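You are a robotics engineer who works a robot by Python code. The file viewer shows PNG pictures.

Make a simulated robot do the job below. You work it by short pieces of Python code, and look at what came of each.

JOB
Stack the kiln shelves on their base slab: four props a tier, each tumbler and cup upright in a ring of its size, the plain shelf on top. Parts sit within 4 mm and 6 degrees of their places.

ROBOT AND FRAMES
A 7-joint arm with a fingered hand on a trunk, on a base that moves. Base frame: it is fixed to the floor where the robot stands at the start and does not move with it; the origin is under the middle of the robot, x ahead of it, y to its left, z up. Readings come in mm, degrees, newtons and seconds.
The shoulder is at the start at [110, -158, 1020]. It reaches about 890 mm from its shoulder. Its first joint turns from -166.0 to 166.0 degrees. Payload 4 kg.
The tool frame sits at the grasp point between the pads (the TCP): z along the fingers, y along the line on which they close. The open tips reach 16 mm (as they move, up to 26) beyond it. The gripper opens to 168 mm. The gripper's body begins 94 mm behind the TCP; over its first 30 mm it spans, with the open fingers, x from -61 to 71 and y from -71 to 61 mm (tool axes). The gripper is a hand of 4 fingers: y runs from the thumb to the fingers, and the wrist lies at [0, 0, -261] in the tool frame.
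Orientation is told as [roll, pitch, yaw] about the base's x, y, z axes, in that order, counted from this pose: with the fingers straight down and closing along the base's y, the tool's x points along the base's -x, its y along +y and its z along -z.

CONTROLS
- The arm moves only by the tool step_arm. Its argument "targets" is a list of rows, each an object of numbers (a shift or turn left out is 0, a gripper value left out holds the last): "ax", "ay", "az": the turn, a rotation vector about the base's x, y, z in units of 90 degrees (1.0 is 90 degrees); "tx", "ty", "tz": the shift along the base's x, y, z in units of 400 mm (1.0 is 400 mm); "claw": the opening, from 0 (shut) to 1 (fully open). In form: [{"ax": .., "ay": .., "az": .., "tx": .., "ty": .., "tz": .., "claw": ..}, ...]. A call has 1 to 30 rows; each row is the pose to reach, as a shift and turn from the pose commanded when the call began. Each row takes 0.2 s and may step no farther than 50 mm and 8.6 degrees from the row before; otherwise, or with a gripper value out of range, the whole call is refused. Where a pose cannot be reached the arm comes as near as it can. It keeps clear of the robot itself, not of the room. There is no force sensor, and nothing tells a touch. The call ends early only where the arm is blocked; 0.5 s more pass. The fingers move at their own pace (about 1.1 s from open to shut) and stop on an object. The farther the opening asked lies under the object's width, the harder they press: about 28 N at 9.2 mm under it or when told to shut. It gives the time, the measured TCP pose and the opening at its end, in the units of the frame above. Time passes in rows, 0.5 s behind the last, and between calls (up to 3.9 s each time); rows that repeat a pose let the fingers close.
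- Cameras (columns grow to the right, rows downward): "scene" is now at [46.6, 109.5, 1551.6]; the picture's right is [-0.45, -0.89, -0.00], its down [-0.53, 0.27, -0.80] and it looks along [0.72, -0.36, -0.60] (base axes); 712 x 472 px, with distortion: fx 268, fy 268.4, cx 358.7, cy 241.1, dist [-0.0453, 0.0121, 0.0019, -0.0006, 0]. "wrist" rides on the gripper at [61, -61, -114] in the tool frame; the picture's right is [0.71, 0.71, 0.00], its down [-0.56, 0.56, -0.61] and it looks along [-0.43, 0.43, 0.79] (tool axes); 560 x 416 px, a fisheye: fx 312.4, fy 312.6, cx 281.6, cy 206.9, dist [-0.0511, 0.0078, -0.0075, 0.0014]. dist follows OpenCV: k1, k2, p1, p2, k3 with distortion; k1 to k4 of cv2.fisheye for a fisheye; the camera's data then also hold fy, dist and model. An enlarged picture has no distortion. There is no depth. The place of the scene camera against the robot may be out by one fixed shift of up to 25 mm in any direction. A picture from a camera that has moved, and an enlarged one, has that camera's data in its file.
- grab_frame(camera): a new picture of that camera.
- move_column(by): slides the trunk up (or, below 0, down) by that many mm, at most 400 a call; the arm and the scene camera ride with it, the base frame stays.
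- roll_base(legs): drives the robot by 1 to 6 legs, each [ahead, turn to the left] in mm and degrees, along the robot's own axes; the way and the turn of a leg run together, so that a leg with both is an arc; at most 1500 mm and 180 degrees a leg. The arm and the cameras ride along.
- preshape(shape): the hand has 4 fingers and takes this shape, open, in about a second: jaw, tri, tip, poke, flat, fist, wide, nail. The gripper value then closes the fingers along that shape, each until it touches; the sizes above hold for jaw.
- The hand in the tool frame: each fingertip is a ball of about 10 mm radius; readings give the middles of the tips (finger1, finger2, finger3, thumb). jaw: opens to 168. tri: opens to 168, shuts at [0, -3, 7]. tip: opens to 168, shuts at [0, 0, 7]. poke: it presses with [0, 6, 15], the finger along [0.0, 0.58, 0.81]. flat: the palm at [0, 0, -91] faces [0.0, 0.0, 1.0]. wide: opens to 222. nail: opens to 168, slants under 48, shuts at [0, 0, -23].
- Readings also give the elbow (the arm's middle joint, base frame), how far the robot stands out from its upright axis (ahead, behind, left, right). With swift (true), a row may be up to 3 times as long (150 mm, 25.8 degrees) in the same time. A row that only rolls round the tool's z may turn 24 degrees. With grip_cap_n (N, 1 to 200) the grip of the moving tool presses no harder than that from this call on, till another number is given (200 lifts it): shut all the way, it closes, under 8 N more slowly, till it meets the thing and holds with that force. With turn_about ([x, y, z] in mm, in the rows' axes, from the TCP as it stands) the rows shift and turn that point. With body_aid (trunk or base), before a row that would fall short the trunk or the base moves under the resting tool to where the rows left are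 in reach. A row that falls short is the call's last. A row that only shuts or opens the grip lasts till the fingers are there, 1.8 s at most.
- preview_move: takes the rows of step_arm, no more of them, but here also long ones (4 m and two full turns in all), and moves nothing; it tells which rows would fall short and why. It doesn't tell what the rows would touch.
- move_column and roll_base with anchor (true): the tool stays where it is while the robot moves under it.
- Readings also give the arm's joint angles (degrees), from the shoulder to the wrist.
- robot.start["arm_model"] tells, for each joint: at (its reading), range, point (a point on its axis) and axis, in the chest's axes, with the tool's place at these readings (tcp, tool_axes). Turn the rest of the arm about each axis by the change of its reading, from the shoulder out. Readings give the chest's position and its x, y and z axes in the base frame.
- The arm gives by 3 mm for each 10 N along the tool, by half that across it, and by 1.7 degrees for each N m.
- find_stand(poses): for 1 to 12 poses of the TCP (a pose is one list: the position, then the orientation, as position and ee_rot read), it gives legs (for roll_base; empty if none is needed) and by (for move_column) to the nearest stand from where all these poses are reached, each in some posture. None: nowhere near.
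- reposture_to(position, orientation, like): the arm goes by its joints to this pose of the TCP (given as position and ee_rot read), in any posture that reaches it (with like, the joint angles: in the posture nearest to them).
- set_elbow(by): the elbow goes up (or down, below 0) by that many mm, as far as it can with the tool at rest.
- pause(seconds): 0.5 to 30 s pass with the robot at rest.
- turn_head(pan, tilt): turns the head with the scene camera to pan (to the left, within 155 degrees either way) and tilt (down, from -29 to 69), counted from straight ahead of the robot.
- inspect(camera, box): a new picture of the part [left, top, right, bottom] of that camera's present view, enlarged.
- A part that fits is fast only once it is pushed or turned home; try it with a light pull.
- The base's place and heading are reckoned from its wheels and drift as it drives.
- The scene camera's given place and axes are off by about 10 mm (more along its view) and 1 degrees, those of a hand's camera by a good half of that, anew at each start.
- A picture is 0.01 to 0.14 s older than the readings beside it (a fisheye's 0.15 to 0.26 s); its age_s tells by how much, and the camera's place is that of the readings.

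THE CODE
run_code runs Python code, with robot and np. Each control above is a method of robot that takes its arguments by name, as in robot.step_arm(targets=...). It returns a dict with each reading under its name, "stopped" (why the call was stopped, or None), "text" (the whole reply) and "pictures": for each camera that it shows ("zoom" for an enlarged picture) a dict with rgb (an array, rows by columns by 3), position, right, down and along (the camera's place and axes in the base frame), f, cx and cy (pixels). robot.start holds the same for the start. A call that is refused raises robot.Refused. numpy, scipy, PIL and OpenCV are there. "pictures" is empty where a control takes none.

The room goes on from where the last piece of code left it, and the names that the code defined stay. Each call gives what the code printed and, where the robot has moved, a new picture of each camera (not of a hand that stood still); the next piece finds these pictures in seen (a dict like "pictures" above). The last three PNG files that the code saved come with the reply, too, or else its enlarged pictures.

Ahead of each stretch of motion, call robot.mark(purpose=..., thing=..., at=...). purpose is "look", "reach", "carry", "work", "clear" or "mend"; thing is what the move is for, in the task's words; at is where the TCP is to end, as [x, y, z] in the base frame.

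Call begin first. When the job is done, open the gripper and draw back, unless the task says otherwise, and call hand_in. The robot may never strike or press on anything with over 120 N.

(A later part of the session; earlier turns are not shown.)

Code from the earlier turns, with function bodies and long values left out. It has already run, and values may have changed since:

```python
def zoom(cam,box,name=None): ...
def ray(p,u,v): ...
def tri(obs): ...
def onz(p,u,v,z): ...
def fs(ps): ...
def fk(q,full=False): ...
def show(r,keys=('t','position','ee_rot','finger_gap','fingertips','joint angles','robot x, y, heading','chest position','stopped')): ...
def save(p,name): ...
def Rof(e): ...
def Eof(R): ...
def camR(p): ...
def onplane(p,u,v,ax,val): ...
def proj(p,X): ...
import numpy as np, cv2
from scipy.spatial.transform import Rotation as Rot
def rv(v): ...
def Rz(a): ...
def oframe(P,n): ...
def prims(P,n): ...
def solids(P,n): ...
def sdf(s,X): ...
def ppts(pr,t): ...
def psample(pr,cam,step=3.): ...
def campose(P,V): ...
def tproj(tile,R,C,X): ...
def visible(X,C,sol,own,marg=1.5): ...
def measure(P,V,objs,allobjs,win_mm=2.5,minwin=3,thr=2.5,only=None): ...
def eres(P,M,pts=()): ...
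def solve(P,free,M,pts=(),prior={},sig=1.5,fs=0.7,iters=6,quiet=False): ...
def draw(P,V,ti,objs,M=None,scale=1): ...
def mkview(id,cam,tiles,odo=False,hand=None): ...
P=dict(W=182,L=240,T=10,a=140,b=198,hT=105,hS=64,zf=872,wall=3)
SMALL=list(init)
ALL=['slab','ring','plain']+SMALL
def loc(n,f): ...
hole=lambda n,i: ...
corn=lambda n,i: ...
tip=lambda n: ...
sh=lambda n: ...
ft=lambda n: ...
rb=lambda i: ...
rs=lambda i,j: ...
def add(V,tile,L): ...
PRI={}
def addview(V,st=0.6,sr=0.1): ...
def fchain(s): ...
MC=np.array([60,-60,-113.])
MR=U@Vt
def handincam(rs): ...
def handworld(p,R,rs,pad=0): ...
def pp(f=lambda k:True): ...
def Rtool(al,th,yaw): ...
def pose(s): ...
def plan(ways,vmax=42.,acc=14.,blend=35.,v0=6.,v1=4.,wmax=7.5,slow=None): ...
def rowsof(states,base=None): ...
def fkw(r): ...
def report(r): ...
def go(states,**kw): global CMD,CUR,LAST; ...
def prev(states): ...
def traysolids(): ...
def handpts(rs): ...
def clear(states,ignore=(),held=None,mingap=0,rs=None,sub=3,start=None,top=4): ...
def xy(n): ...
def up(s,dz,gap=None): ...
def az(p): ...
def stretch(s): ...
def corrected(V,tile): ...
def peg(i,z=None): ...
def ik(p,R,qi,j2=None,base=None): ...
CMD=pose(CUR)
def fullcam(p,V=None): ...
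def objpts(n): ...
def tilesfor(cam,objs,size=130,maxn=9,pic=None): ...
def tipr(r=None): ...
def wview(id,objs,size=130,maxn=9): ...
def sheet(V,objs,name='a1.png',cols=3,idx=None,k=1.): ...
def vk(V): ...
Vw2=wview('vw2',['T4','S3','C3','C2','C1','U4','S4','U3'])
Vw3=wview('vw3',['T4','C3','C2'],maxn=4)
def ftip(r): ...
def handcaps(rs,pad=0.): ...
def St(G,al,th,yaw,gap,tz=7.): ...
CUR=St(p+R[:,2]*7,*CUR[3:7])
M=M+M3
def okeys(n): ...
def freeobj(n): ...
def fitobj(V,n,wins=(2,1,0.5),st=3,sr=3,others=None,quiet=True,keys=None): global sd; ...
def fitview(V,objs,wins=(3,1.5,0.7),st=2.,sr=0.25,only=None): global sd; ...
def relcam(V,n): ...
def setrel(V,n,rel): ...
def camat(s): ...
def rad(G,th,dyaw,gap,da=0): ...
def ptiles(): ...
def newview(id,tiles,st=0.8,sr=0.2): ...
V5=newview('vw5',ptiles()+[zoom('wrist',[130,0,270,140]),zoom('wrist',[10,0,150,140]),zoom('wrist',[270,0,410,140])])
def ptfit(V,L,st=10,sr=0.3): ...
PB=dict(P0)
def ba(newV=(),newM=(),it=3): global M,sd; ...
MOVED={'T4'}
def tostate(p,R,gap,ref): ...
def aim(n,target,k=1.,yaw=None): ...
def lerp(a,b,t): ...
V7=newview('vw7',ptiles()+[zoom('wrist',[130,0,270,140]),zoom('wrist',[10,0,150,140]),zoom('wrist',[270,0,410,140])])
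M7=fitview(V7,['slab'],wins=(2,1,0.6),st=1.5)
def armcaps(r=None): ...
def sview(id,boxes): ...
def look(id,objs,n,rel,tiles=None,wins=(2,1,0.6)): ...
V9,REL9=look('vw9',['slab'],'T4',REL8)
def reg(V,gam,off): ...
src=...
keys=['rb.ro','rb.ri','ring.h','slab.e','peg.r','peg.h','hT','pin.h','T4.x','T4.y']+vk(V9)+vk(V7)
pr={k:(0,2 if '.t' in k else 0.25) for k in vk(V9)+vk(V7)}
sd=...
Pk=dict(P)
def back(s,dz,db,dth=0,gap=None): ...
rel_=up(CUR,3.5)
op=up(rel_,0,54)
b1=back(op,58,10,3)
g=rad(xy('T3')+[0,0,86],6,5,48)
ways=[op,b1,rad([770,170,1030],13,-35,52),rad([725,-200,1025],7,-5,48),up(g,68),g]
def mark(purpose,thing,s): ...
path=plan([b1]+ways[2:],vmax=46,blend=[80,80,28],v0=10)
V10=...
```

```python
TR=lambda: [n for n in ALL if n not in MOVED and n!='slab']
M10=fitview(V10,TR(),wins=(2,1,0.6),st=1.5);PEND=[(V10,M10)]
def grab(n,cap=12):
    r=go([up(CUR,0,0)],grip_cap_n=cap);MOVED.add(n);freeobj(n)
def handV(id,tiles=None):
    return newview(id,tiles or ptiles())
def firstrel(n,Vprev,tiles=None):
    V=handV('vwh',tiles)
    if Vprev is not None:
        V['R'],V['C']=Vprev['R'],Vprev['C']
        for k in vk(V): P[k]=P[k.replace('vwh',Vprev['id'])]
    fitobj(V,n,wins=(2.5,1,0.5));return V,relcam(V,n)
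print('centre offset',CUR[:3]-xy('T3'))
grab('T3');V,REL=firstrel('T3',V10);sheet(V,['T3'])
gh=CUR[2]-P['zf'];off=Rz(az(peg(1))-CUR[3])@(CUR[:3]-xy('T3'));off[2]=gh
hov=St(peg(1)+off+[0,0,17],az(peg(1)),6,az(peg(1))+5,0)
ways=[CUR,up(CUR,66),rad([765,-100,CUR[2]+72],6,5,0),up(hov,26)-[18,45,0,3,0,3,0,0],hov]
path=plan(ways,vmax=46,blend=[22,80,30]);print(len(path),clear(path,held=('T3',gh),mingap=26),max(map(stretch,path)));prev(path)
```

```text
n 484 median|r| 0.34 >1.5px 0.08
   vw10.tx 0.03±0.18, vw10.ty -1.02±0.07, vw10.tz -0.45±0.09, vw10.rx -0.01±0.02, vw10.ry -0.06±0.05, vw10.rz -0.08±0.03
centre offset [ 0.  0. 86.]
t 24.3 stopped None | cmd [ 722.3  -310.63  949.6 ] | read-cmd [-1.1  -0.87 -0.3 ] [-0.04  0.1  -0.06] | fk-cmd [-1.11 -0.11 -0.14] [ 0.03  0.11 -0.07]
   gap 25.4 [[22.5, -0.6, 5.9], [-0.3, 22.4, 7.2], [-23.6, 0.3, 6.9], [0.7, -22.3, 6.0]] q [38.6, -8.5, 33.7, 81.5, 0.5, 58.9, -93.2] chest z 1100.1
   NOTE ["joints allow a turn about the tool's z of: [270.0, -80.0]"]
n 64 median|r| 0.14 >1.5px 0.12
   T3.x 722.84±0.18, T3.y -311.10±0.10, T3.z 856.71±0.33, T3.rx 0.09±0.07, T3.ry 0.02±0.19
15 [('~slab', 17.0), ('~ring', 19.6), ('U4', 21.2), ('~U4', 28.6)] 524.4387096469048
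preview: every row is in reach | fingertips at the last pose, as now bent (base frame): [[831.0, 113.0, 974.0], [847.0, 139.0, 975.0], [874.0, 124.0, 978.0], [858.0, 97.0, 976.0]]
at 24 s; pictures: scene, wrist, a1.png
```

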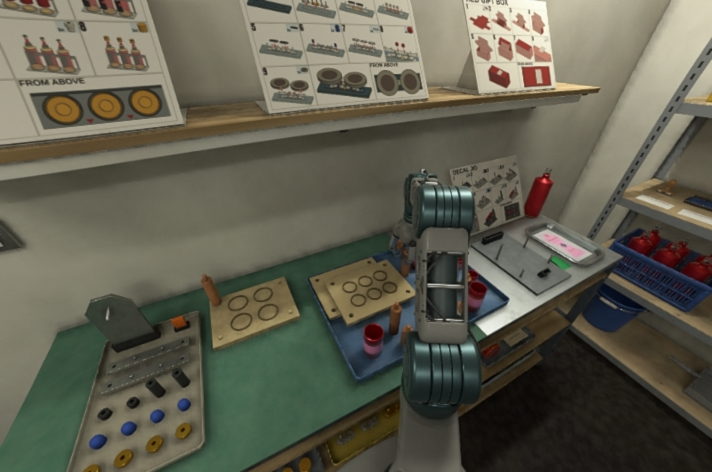

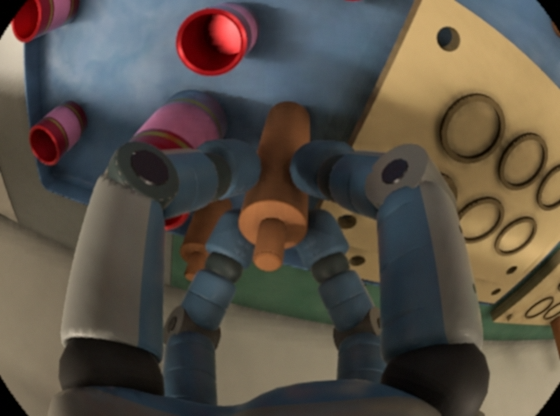

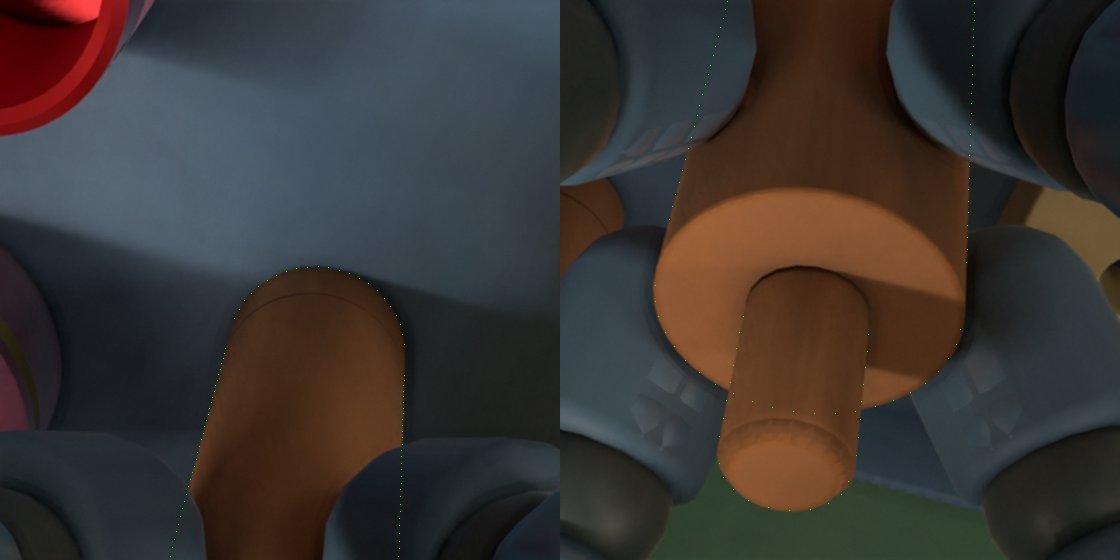

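```python
def wpic(): return robot.grab_frame(camera='wrist')['pictures']['wrist']
def look(id,objs,n,rel,tiles=None,wins=(2.5,1,0.6),nt=4,size=130):
    T=(tiles or ptiles)()+tilesfor('wrist',objs[:1],size,nt,pic=wpic());V=newview(id,T)
    setrel(V,n,rel);V['M']=fitview(V,objs,wins=wins,st=1.5);setrel(V,n,rel);fitobj(V,n,wins=(2,0.8,0.5));rel2=relcam(V,n)
    print('   rel change',rel2[1]-rel[1]);return V,rel2
mark('carry','tall prop',up(hov,-17))
r=go(np.vstack([path,hov,hov]))
V11,REL=look('vw11',['slab','T4'],'T3',REL);print('offset',xy('T3')-peg(1));sheet(V11,['slab','T3','T4'])
```

```text
t 28.2 stopped None | cmd [851.42 118.11 982.1 ] | read-cmd [1.28 0.39 0.2 ] [0.   0.08 0.02] | fk-cmd [0.32 0.17 0.6 ] [-0.01  0.11 -0.03]
   gap 26.0 [[21.0, 0.5, 6.2], [-0.3, 22.4, 7.2], [-22.8, 0.3, 7.9], [-0.3, -21.3, 6.0]] q [6.2, -16.9, 48.9, 48.8, 1.8, 76.4, -92.5] chest z 1099.7
   NOTE ["joints allow a turn about the tool's z of: [270.0, -80.0]"]
n 328 median|r| 0.36 >1.5px 0.13
   vw11.tx 0.77±0.57, vw11.ty -0.50±0.33, vw11.tz -0.42±0.37, vw11.rx 0.10±0.09, vw11.ry -0.05±0.13, vw11.rz -0.19±0.04
n 61 median|r| 0.19 >1.5px 0.11
   T3.x 853.21±0.15, T3.y 119.60±0.18, T3.z 888.92±0.37, T3.rx -0.22±0.19, T3.ry 0.02±0.14
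   rel change [-0.19  0.08 -0.71]
offset [ 1.08  1.51 16.78]
at 28 s; pictures: scene, wrist, a1.png
```

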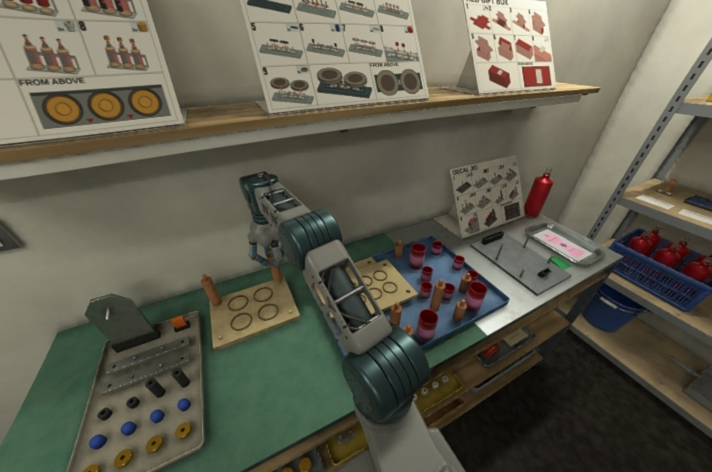

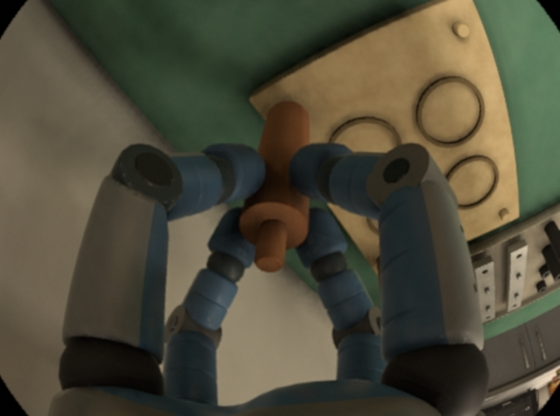

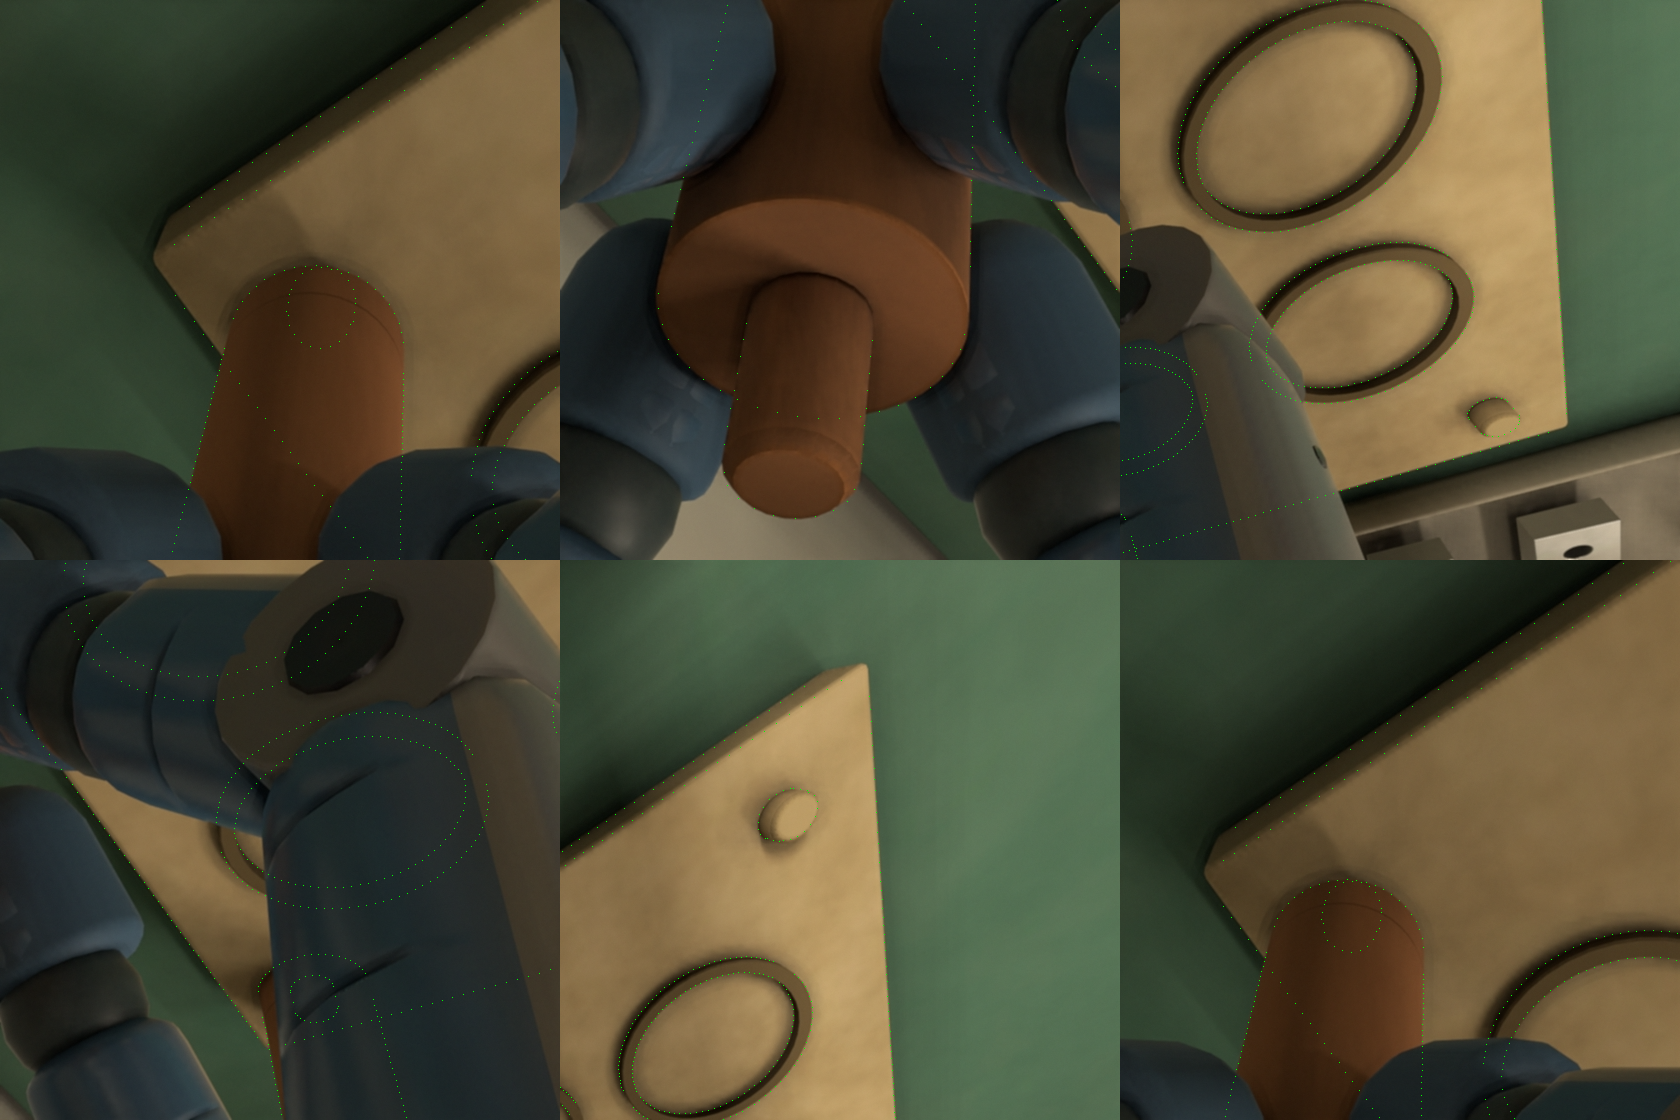

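```python
def seat(n,target,h0,zs=None,k=0.7,press=1.0):
    tgt=aim(n,target,k=k)
    zs=zs or [h0-3,h0-6,(h0-6)*0.6,(h0-6)*0.2,-press,-press]
    return go(np.array([lerp(up(CUR,z-h0),up(tgt,z),0.8 if i==0 else 1) for i,z in enumerate(zs)]))
r=seat('T3',peg(1),16.8)
V12,REL=look('vw12',['slab'],'T3',REL);print('offset',xy('T3')-peg(1));sheet(V12,['slab','T3'],idx=[0,1,2])
```

```text
t 30.0 stopped None | cmd [850.31 116.35 964.32] | read-cmd [ 0.39 -0.15  0.88] [-0.12 -0.   -0.08] | fk-cmd [-0.34  0.4   0.72] [-0.12  0.13 -0.01]
   gap 26.7 [[21.0, 0.5, 6.2], [-0.3, 22.4, 7.2], [-22.8, 0.3, 7.9], [-0.3, -21.3, 6.0]] q [7.3, -18.1, 48.8, 52.5, 1.3, 72.8, -91.9] chest z 1099.7
   NOTE ["joints allow a turn about the tool's z of: [270.0, -80.0]"]
n 282 median|r| 0.38 >1.5px 0.12
   vw12.tx -0.14±0.58, vw12.ty 0.05±0.31, vw12.tz -1.01±0.44, vw12.rx 0.13±0.10, vw12.ry -0.09±0.14, vw12.rz -0.18±0.05
n 62 median|r| 0.22 >1.5px 0.16
   T3.x 851.82±0.17, T3.y 117.69±0.22, T3.z 871.94±0.37, T3.rx 0.24±0.19, T3.ry -0.25±0.14
   rel change [0.04 0.68 0.36]
offset [-0.31 -0.4  -0.2 ]
at 30 s; pictures: scene, wrist, a1.png
```

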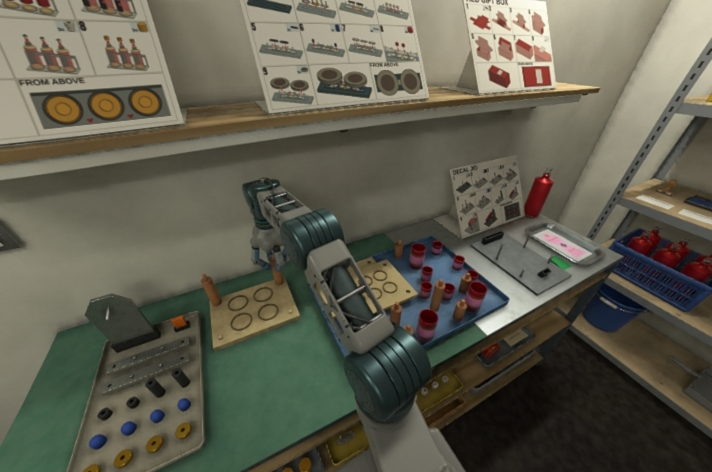

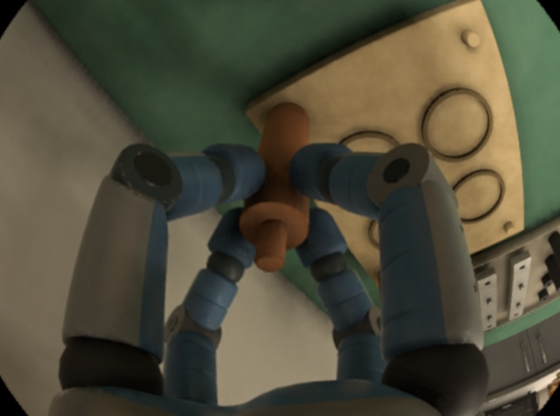

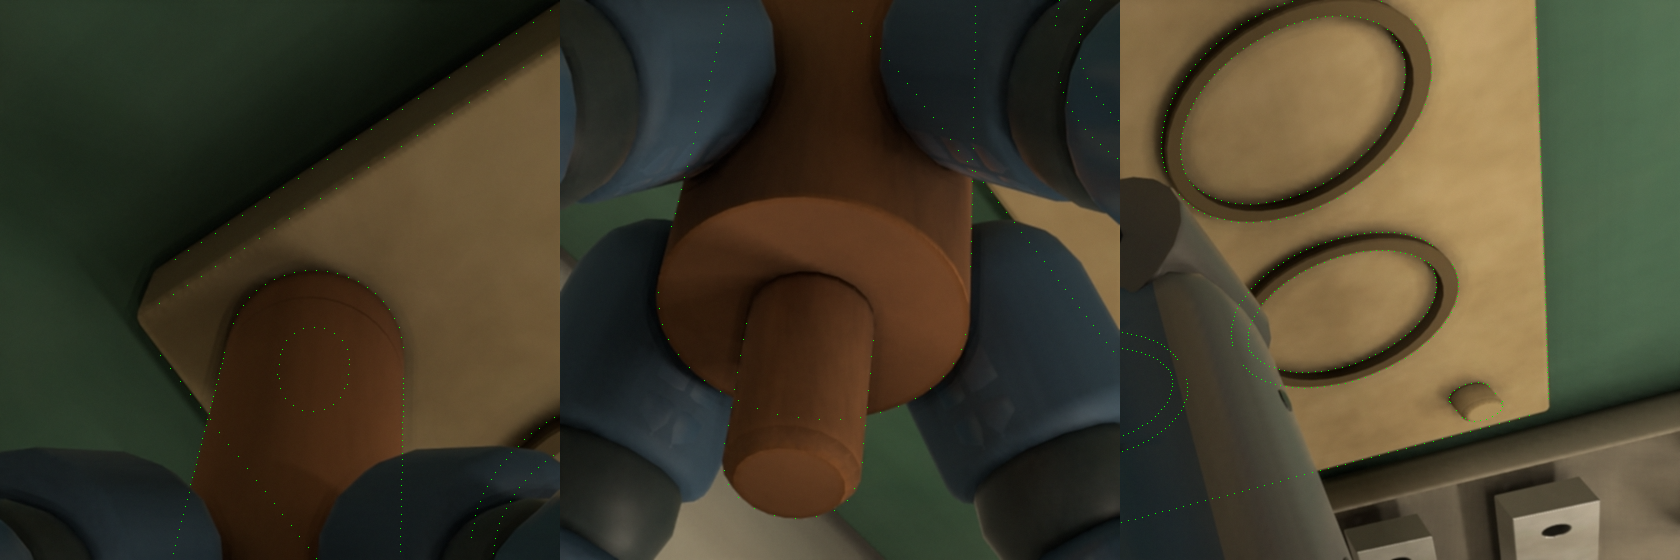

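```python
def settle(n,z):
    P.update({n+'.z':z,n+'.rx':0.,n+'.ry':0.})
settle('T3',P['slab.z'])
def bestyaw(n,h,th,gap,rng,dz=60,G=None,ignore=(),held=None):
    o=[]
    for da in rng:
        g=rad((xy(n) if G is None else G)+[0,0,h],th,da,gap);c=clear([up(g,dz),up(g,dz/2),g],ignore=[n]+list(ignore),sub=4,top=2);o.append((da,c))
    for a in o: print('  ',a)
bestyaw('T1',86,0,48,range(-90,30,15))
op=up(CUR,0.5,52);b1=back(op,58,4,2)
g=rad(xy('T1')+[0,0,86],0,-15,48)
ways=[b1,rad([660,-40,1025],3,-10,48),up(g,72),g]
path=plan(ways,vmax=46,blend=[80,28],v0=10);print(len(path),clear(np.vstack([op,plan([op,b1]),path])));prev(np.vstack([b1,path]))
```

```text
(-90, [('U2', 15.4), ('S1', 15.4)])
   (-75, [('S1', 7.6), ('U2', 20.6)])
   (-60, [('S1', 2.4), ('U1', 16.3)])
   (-45, [('S1', 2.4), ('U1', 14.3)])
   (-30, [('S1', 7.6), ('U1', 16.9)])
   (-15, [('U2', 14.5), ('S1', 15.5)])
   (0, [('U2', 15.4), ('S1', 15.4)])
   (15, [('S1', 7.6), ('U2', 20.6)])
14 [('T3', 8.3), ('T1', 8.5), ('U2', 14.5), ('S1', 15.5)]
preview: every row is in reach | fingertips at the last pose, as now bent (base frame): [[514.0, -143.0, 944.0], [544.0, -139.0, 943.0], [548.0, -170.0, 943.0], [518.0, -172.0, 944.0]]
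at 30 s; pictures: scene, wrist
```

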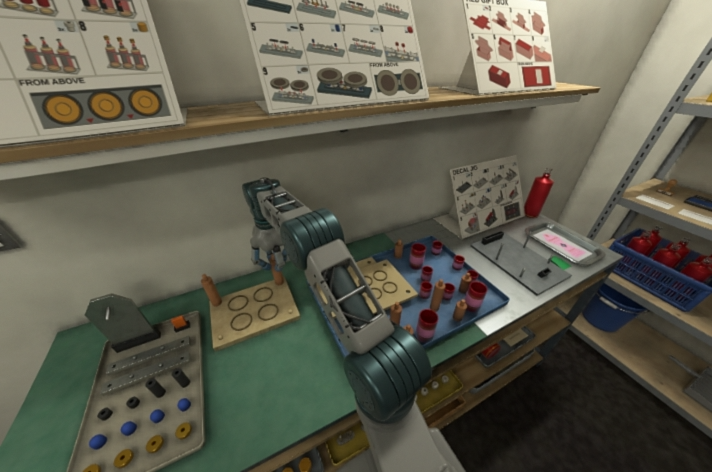

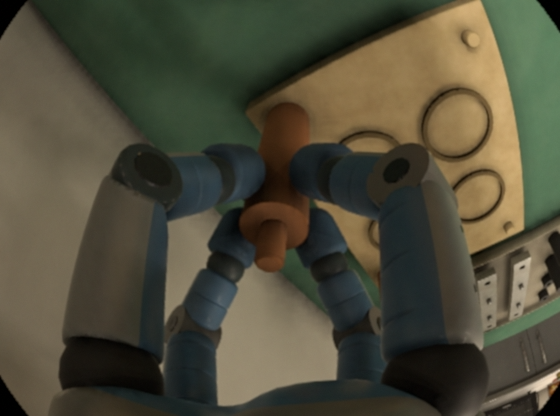

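```python
NAME={'T':'tall prop','S':'short prop','U':'tumbler','C':'cup'}
NV=[20]
def vid(): NV[0]+=1;return 'vw%d'%NV[0]
def letgo(n,gap,b1):
    mark('clear',NAME[n[0]],b1);op=up(CUR,0,gap)
    return go(np.vstack([op,plan([op,b1],v1=10)]))
def reach(n,ways,blend,tiles=None,nt=4,v0=10):
    path=plan([CUR]+ways,vmax=46,blend=blend,v0=v0);c=clear(path,start=CUR);print(len(path),c);assert c[0][1]>2.5,c
    t=robot.preview_move(targets=rowsof(path))['text'];assert t.startswith('every row'),t
    mark('reach',NAME[n[0]],ways[-1]);go(np.vstack([path,path[-1]]))
    pic=wpic();V=newview(vid(),(tiles or ptiles)()+tilesfor('wrist',TR(),140,nt,pic=pic))
    V['M']=fitview(V,TR(),wins=(2.5,1,0.6),st=1.5);PEND.append((V,V['M']))
    R,C=campose(P,V);p,Rt=CMD;d=C-(p+Rt@MC0);print('   true-cmd camera',d)
    return V,d
MC0=MC+MR@np.array([P['wrist.tx'],P['wrist.ty'],P['wrist.tz']])
letgo('T3',52,b1)
V,d=reach('T1',ways[1:],[80,28]);assert np.linalg.norm(d[:2])<3.5
grab('T1');Vh,REL=firstrel('T1',V);sheet(V,ALL,k=0.7);sheet(Vh,['T1'],'a2.png',k=0.7)
```

```text
t 32.3 stopped None | cmd [ 846.15  115.55 1022.79] | read-cmd [-0.95 -0.65 -0.79] [ 0.16  0.17 -0.05] | fk-cmd [-1.33 -0.5   0.7 ] [ 0.12  0.28 -0.13]
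   gap 53.9 [[35.1, 0.3, 6.9], [0.3, 36.2, 6.9], [-34.9, 0.2, 7.2], [-0.4, -35.7, 5.8]] q [6.8, -17.3, 43.4, 50.5, 1.0, 78.3, -91.8] chest z 1099.7
   NOTE ["joints allow a turn about the tool's z of: [260.0, -80.0]"]
14 [('T1', 8.5), ('U2', 14.5), ('S1', 15.5), ('T3', 16.3)]
t 35.5 stopped None | cmd [ 530.74 -155.76  949.64] | read-cmd [-0.34  0.36  0.76] [ 0.33  0.25 -0.08] | fk-cmd [-1.26 -0.64  0.43] [ 0.25  0.27 -0.05]
   gap 48.6 [[33.6, -0.2, 6.7], [0.0, 33.9, 5.8], [-33.6, 0.1, 5.5], [-0.5, -34.8, 7.2]] q [43.7, -27.9, -7.0, 136.4, -0.3, 50.9, -64.1] chest z 1100.2
   NOTE ["joints allow a turn about the tool's z of: [260.0, -120.0]"]
n 515 median|r| 0.73 >1.5px 0.29
   vw21.tx -0.60±0.12, vw21.ty -0.61±0.10, vw21.tz 0.08±0.17, vw21.rx -0.09±0.03, vw21.ry -0.11±0.04, vw21.rz -0.01±0.02
   true-cmd camera [-1.83 -1.77  1.96]
t 37.0 stopped None | cmd [ 530.74 -155.76  949.64] | read-cmd [-0.24  0.26  0.86] [ 0.19  0.23 -0.08] | fk-cmd [-1.27 -0.78  0.47] [ 0.22  0.17 -0.06]
   gap 25.7 [[22.1, 0.7, 6.2], [-0.3, 25.0, 5.8], [-22.0, 0.2, 6.0], [-0.4, -19.1, 6.3]] q [43.7, -27.9, -7.1, 136.5, -0.3, 50.8, -64.1] chest z 1100.2
   NOTE ["joints allow a turn about the tool's z of: [260.0, -120.0]"]
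n 54 median|r| 0.2 >1.5px 0.15
   T1.x 530.75±0.25, T1.y -155.73±0.12, T1.z 857.67±0.38, T1.rx -0.87±0.08, T1.ry 0.30±0.22
at 37 s; pictures: scene, wrist, a1.png, a2.png
```

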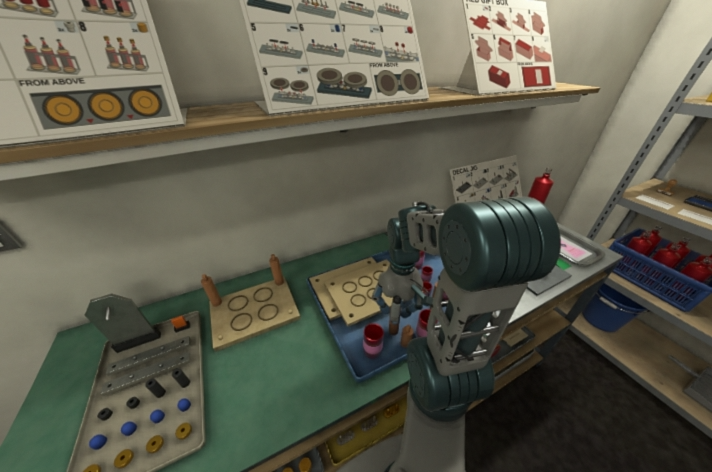

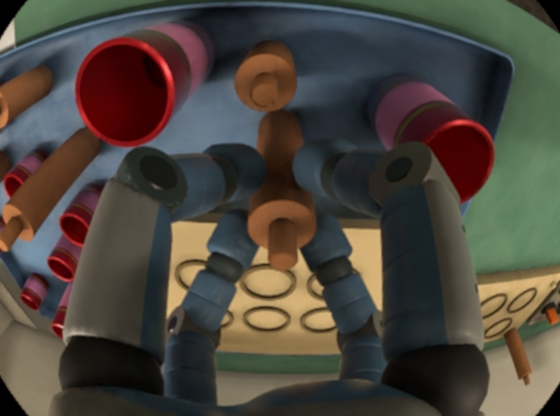

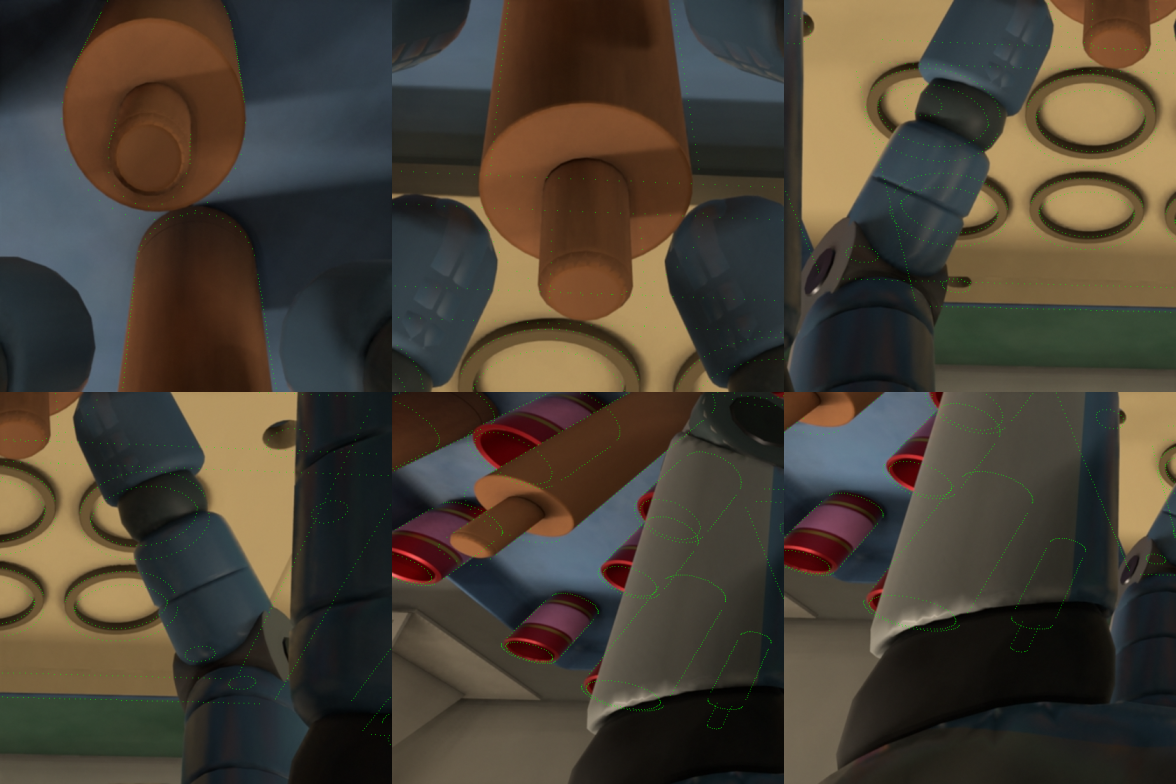

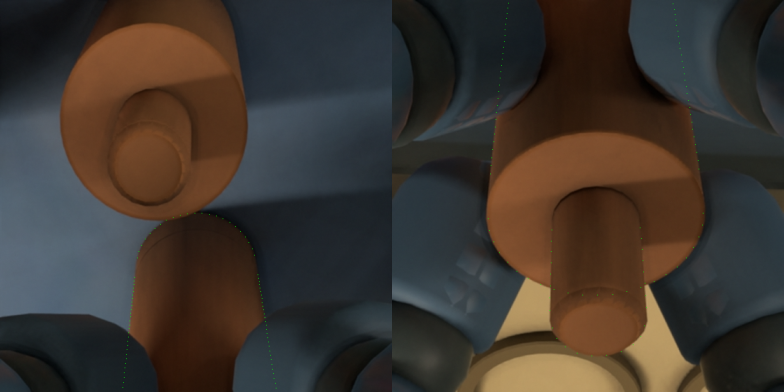

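```python
PEND.pop()
V=newview(vid(),ptiles()+[zoom('wrist',[70,20,220,170]),zoom('wrist',[360,60,510,210]),zoom('wrist',[200,220,340,360]),zoom('wrist',[0,50,130,180])])
V['M']=fitview(V,TR(),wins=(2.5,1,0.6),st=1.5);PEND.append((V,V['M']))
R,C=campose(P,V);p,Rt=CMD;print(C-(p+Rt@MC0))
fitobj(V,'T1',wins=(3,1.5,0.5));REL=relcam(V,'T1');print(CUR[:3]-xy('T1'))
sheet(V,ALL)
```

```text
n 765 median|r| 0.32 >1.5px 0.04
   vw22.tx -0.08±0.07, vw22.ty -0.90±0.10, vw22.tz -0.77±0.08, vw22.rx 0.03±0.03, vw22.ry 0.04±0.02, vw22.rz -0.04±0.01
[-1.4  -2.16  1.1 ]
n 54 median|r| 0.19 >1.5px 0.13
   T1.x 530.90±0.27, T1.y -155.79±0.13, T1.z 856.74±0.38, T1.rx -0.76±0.08, T1.ry 0.36±0.22
[-0.16  0.03 85.9 ]
at 37 s; pictures: a1.png
```

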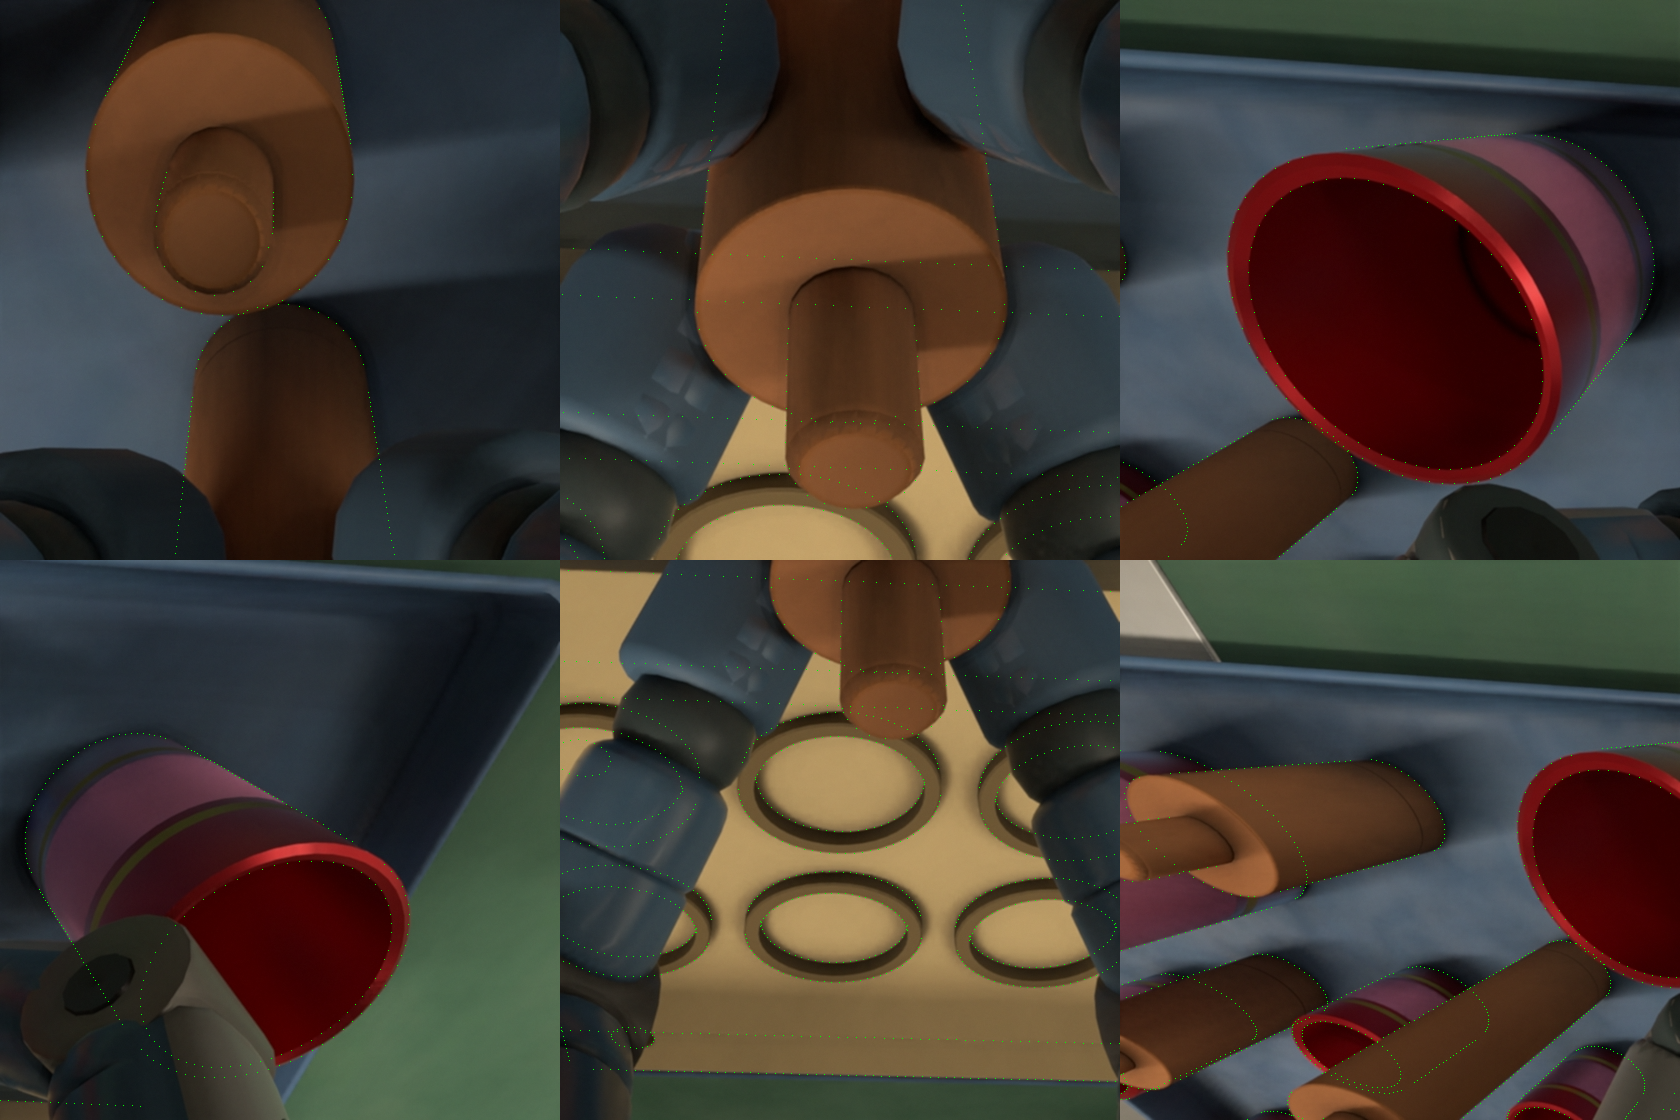

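```python
for Vx in (Vw2,Vw3,V5,V7,V10,V11,V12,V):
    p,Rt=pose(Vx['state']);print(Vx['id'],Rt.T@(Vx['C']-p),np.degrees(Rot.from_matrix((Rt@MR).T@Vx['R']).as_rotvec()),'| fitted',Rt.T@(campose(P,Vx)[1]-p),np.degrees(Rot.from_matrix((Rt@MR).T@campose(P,Vx)[0]).as_rotvec()))
SHAPE=['W','L','T','a','b','hT','hS','wall','slab.t','peg.h','peg.r','hole.r','ring.h','rb.dx','rb.dy','rb.ro','rb.ri','rs.dx','rs.dy','rs.ro','rs.ri','prop.r','pin.r','pin.h','bev.b','bev.c','tum.h','tum.r','cup.h','cup.r','slab.e']
PB['slab.e']=0.5
for v in('vw2','vw3','vw5'):
    for a in 'xyz': PRI[v+'.t'+a]=(0,1.5);PRI[v+'.r'+a]=(0,0.35)
for k in('W','L','a','b','rb.dx','rb.dy','rs.dx','rs.dy'): PRI[k]=(PRI[k][0],0.1)
def ba(pend,it=3):
    global M,sd,MC0
    for Vx,Mx in pend:
        for k in vk(Vx): PB[k]=P[k]
        M=M+list(Mx)
    sd=solve(PB,list(PB),M,(),PRI,sig=2,iters=it)
    for k,v in PB.items():
        if k.split('.')[0] not in MOVED and k not in SHAPE: P[k]=v
    MC0=MC+MR@np.array([P['wrist.tx'],P['wrist.ty'],P['wrist.tz']])
onlyslab=lambda Mx:[m for m in Mx if m['n']=='slab']
old=dict(P);relT={n:xy(n)-peg(i) for n,i in(('T4',0),('T3',1))}
ba(PEND+[(V7,onlyslab(M7)),(V11,onlyslab(V11['M']))]);PEND=[]
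print({k:round(PB[k],2) for k in SHAPE})
pp(lambda k:k[:2] in('zf','wr','sl','ri','pl','sc'))
print({n:(xy(n)[:2]-[old[n+'.x'],old[n+'.y']]).round(1).tolist() for n in SMALL})
for n,i in(('T4',0),('T3',1)): P[n+'.x'],P[n+'.y'],P[n+'.z']=peg(i)+relT[n]
setrel(V,'T1',REL);print(CUR[:3]-xy('T1'))
```

```text
vw2 [  60.74  -58.93 -113.28] [ 0.01 -0.15 -0.12] | fitted [  64.09  -59.78 -112.52] [ 0.42  0.23 -0.09]
vw3 [  60.45  -60.69 -113.55] [-0.05 -0.11 -0.21] | fitted [  64.56  -59.98 -111.97] [-0.01 -0.11 -0.28]
vw5 [  59.94  -60.51 -115.64] [0.05 0.   0.41] | fitted [  63.65  -60.48 -113.07] [0.03 0.   0.1 ]
vw7 [  58.97  -61.26 -114.31] [-0.18  0.08  0.01] | fitted [  63.07  -60.16 -111.98] [-0.17 -0.04 -0.22]
vw10 [  61.12  -60.28 -114.34] [ 0.04 -0.01  0.03] | fitted [  64.41  -61.2  -112.42] [-0.02 -0.06 -0.08]
vw11 [  59.85  -59.45 -113.11] [-0.03  0.11 -0.03] | fitted [  62.96  -60.14 -111.2 ] [-0.14  0.01 -0.01]
vw12 [  59.67  -60.66 -114.49] [ 0.14  0.08 -0.03] | fitted [  63.59  -60.58 -112.08] [-0.01 -0.03 -0.04]
vw22 [  60.25  -61.82 -114.86] [0.06 0.13 0.12] | fitted [  63.44  -62.57 -112.68] [0.09 0.16 0.04]
n 17550 median|r| 0.28 >1.5px 0.06
{'W': 189.91, 'L': 250.02, 'T': 11.66, 'a': 143.99, 'b': 203.96, 'hT': 105.13, 'hS': 60.25, 'wall': 3.33, 'slab.t': 18.99, 'peg.h': 7.87, 'peg.r': 5.92, 'hole.r': 7.19, 'ring.h': 3.79, 'rb.dx': 80.06, 'rb.dy': 80.02, 'rb.ro': 31.23, 'rb.ri': 27.44, 'rs.dx': 62.03, 'rs.dy': 57.99, 'rs.ro': 24.2, 'rs.ri': 20.38, 'prop.r': 14.98, 'pin.r': 5.96, 'pin.h': 18.83, 'bev.b': 0.03, 'bev.c': 0.56, 'tum.h': 87.77, 'tum.r': 26.19, 'cup.h': 45.64, 'cup.r': 19.18, 'slab.e': 0.64}
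zf 855.48±2.65, slab.t 18.24±0.16, ring.h 3.99±0.08, slab.x 774.24±0.68, slab.y 215.74±0.74, slab.z 871.21±2.66, slab.yaw 3.14±0.07, ring.x 684.78±0.48, ring.y -150.25±0.69, ring.z 892.93±2.64, ring.yaw 3.39±0.07, plain.x 733.54±0.52, plain.y -111.31±0.72, plain.z 880.84±2.65, plain.yaw 3.40±0.08, scene.tx -7.89±0.94, scene.ty 13.18±2.07, scene.tz -4.50±1.82, scene.rx -0.24±0.07, scene.ry -0.18±0.09, scene.rz 0.16±0.08, wrist.tx 2.38±0.56, wrist.ty -3.88±1.92, wrist.tz 0.34±1.88, wrist.rx -0.02±0.06, wrist.ry -0.00±0.07, wrist.rz -0.13±0.07, slab.e 0.87±0.07
{'T1': [0.0, 0.0], 'T2': [-0.0, 0.0], 'T3': [0.0, 0.0], 'T4': [0.0, 0.0], 'S1': [-0.0, 0.1], 'S2': [-0.1, 0.0], 'S3': [-0.0, -0.1], 'S4': [-0.1, -0.2], 'U1': [-0.1, 0.2], 'U2': [-0.1, 0.1], 'U3': [-0.1, -0.1], 'U4': [0.1, -0.1], 'C1': [-0.0, -0.3], 'C2': [-0.1, -0.1], 'C3': [-0.1, -0.1], 'C4': [0.0, -0.0], 'C5': [-0.0, -0.0], 'C6': [-0.1, -0.1]}
[-0.07 -0.07 87.16]
at 37 s; pictures: none, as the robot has not moved
```

```python
def hoverfor(n,target,h,dyaw=None,al=None):
    """hover state for held n: same lean, turned about the vertical"""
    dy=CUR[5]-CUR[3];a=az(target) if al is None else al
    yaw=a+(dy if dyaw is None else dyaw);off=CUR[:3]-xy(n);off=Rz(yaw-CUR[5])@off
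    return St(target+off+[0,0,h],a,CUR[4],yaw,0)
def carry(n,ways,blend,final,skip=(),vmax=46,minc=4,run=True):
    gh=CUR[2]-P[n+'.z'];gap={'T':26,'S':26,'U':48,'C':35}[n[0]]
    path=plan([CUR]+ways,vmax=vmax,blend=blend);c=clear(path,held=(n,gh)+tuple(skip),mingap=gap,top=5);print(len(path),c,'stretch',round(max(map(stretch,path))))
    t=robot.preview_move(targets=rowsof(path))['text'];print(t.split('\n')[0])
    if not run: return path
    assert c[0][1]>minc and t.startswith('every row')
    mark('carry',NAME[n[0]],final);return go(np.vstack([path,path[-1],path[-1]]))
hov=hoverfor('T1',peg(3),17,dyaw=-45)
ways=[up(CUR,62),rad([600,-20,CUR[2]+72],0,-22,0),up(hov,26)-[16,55,0,4,0,4,0,0],hov]
carry('T1',ways,[22,80,30],up(hov,-17))
V,REL=look(vid(),['slab','T4','T3'],'T1',REL);print('offset',xy('T1')-peg(3));sheet(V,['slab','T1','T3','T4'])
```

```text
16 [('~slab', 17.0), ('~S1', 20.5), ('S1', 24.7), ('~U1', 25.1), ('U2', 29.8)] stretch 473
every row is in reach
t 41.1 stopped None | cmd [696.74 313.56 982.37] | read-cmd [-0.34  0.34 -1.57] [ 0.19 -0.05 -0.06] | fk-cmd [-0.81 -0.06  0.9 ] [ 0.17 -0.09 -0.18]
   gap 24.7 [[21.0, -0.9, 5.5], [-0.3, 25.0, 5.8], [-22.0, 0.2, 6.0], [-0.4, -19.1, 6.3]] q [-8.2, -25.5, 34.0, 73.8, -0.3, 72.0, -38.0] chest z 1100.2
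   NOTE ["joints allow a turn about the tool's z of: [220.0, -210.0]"]
n 470 median|r| 0.51 >1.5px 0.13
   vw23.tx 0.55±0.35, vw23.ty 0.93±0.42, vw23.tz -0.97±0.40, vw23.rx -0.23±0.09, vw23.ry 0.02±0.09, vw23.rz -0.15±0.04
n 54 median|r| 0.15 >1.5px 0.15
   T1.x 699.11±0.18, T1.y 314.49±0.15, T1.z 887.97±0.41, T1.rx -1.41±0.12, T1.ry -0.48±0.18
   rel change [-1.02  1.15 -0.06]
offset [ 2.34  0.84 16.76]
at 41 s; pictures: scene, wrist, a1.png
```

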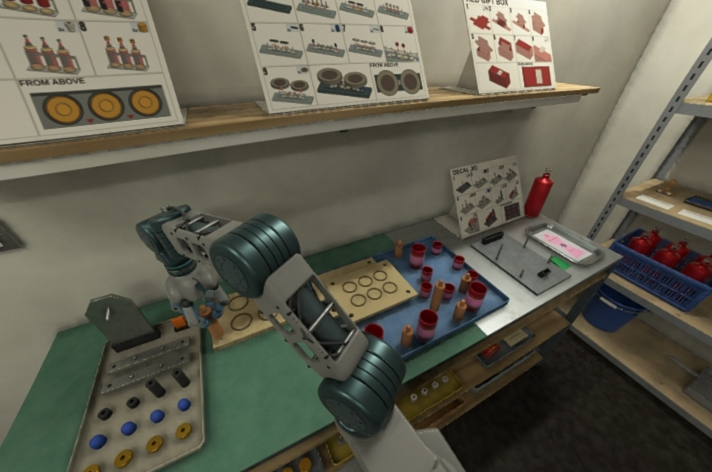

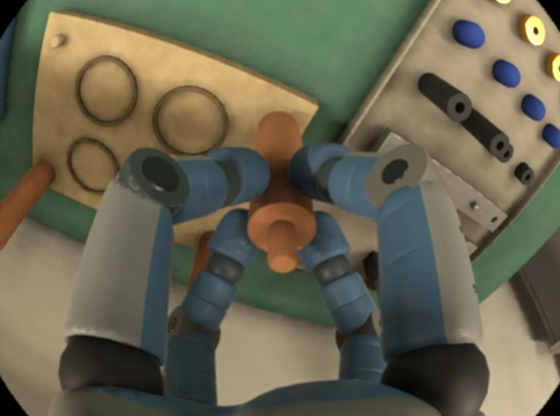

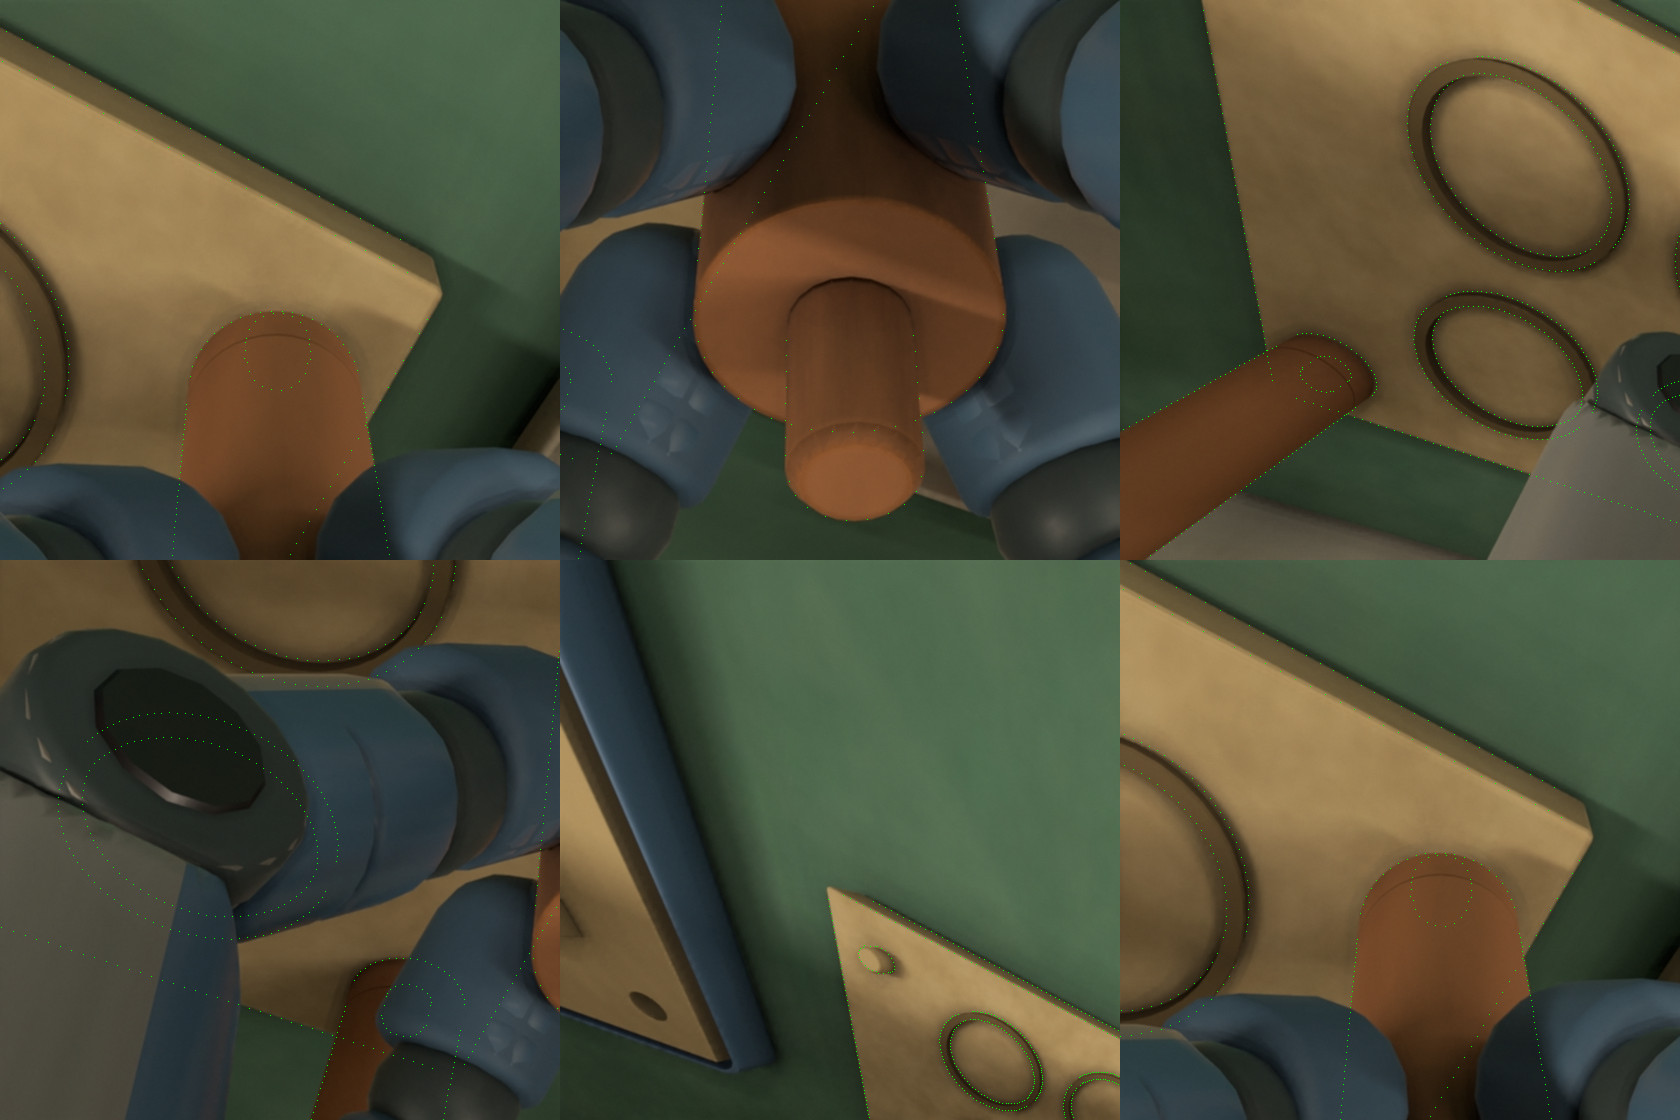

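```python
r=seat('T1',peg(3),16.8,k=0.9)
V,REL=look(vid(),['slab','T4','T3'],'T1',REL);print('offset',xy('T1')-peg(3));sheet(V,['slab','T1'],idx=[0,1,2])
bestyaw('T2',86,0,48,range(-90,30,15))
```

```text
t 42.9 stopped None | cmd [695.1  310.63 964.59] | read-cmd [-0.4   0.37  0.31] [-0.12 -0.01 -0.26] | fk-cmd [-0.16  0.04  1.39] [-0.08 -0.13 -0.17]
   gap 24.7 [[21.0, -0.9, 5.5], [-0.3, 25.0, 5.8], [-22.0, 0.2, 6.0], [-0.4, -19.1, 6.3]] q [-7.1, -25.7, 34.4, 76.7, -3.1, 68.4, -36.3] chest z 1100.2
   NOTE ["joints allow a turn about the tool's z of: [220.0, -140.0]"]
n 454 median|r| 0.51 >1.5px 0.13
   vw24.tx 0.53±0.32, vw24.ty 0.74±0.42, vw24.tz 0.13±0.39, vw24.rx -0.19±0.09, vw24.ry 0.08±0.09, vw24.rz -0.21±0.04
n 54 median|r| 0.28 >1.5px 0.17
   T1.x 697.32±0.20, T1.y 312.99±0.15, T1.z 870.63±0.41, T1.rx -0.40±0.12, T1.ry 0.01±0.18
   rel change [ 0.18 -0.04 -0.17]
offset [ 0.55 -0.66 -0.59]
   (-90, [('S2', 25.3), ('C5', 33.8)])
   (-75, [('C5', 31.2), ('S2', 31.4)])
   (-60, [('C5', 30.2), ('C6', 36.9)])
   (-45, [('C5', 30.3), ('S2', 31.4)])
   (-30, [('S2', 25.3), ('C5', 31.4)])
   (-15, [('S2', 22.9), ('C5', 34.1)])
   (0, [('S2', 25.3), ('C5', 33.8)])
   (15, [('C5', 31.2), ('S2', 31.4)])
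at 43 s; pictures: scene, wrist, a1.png
```

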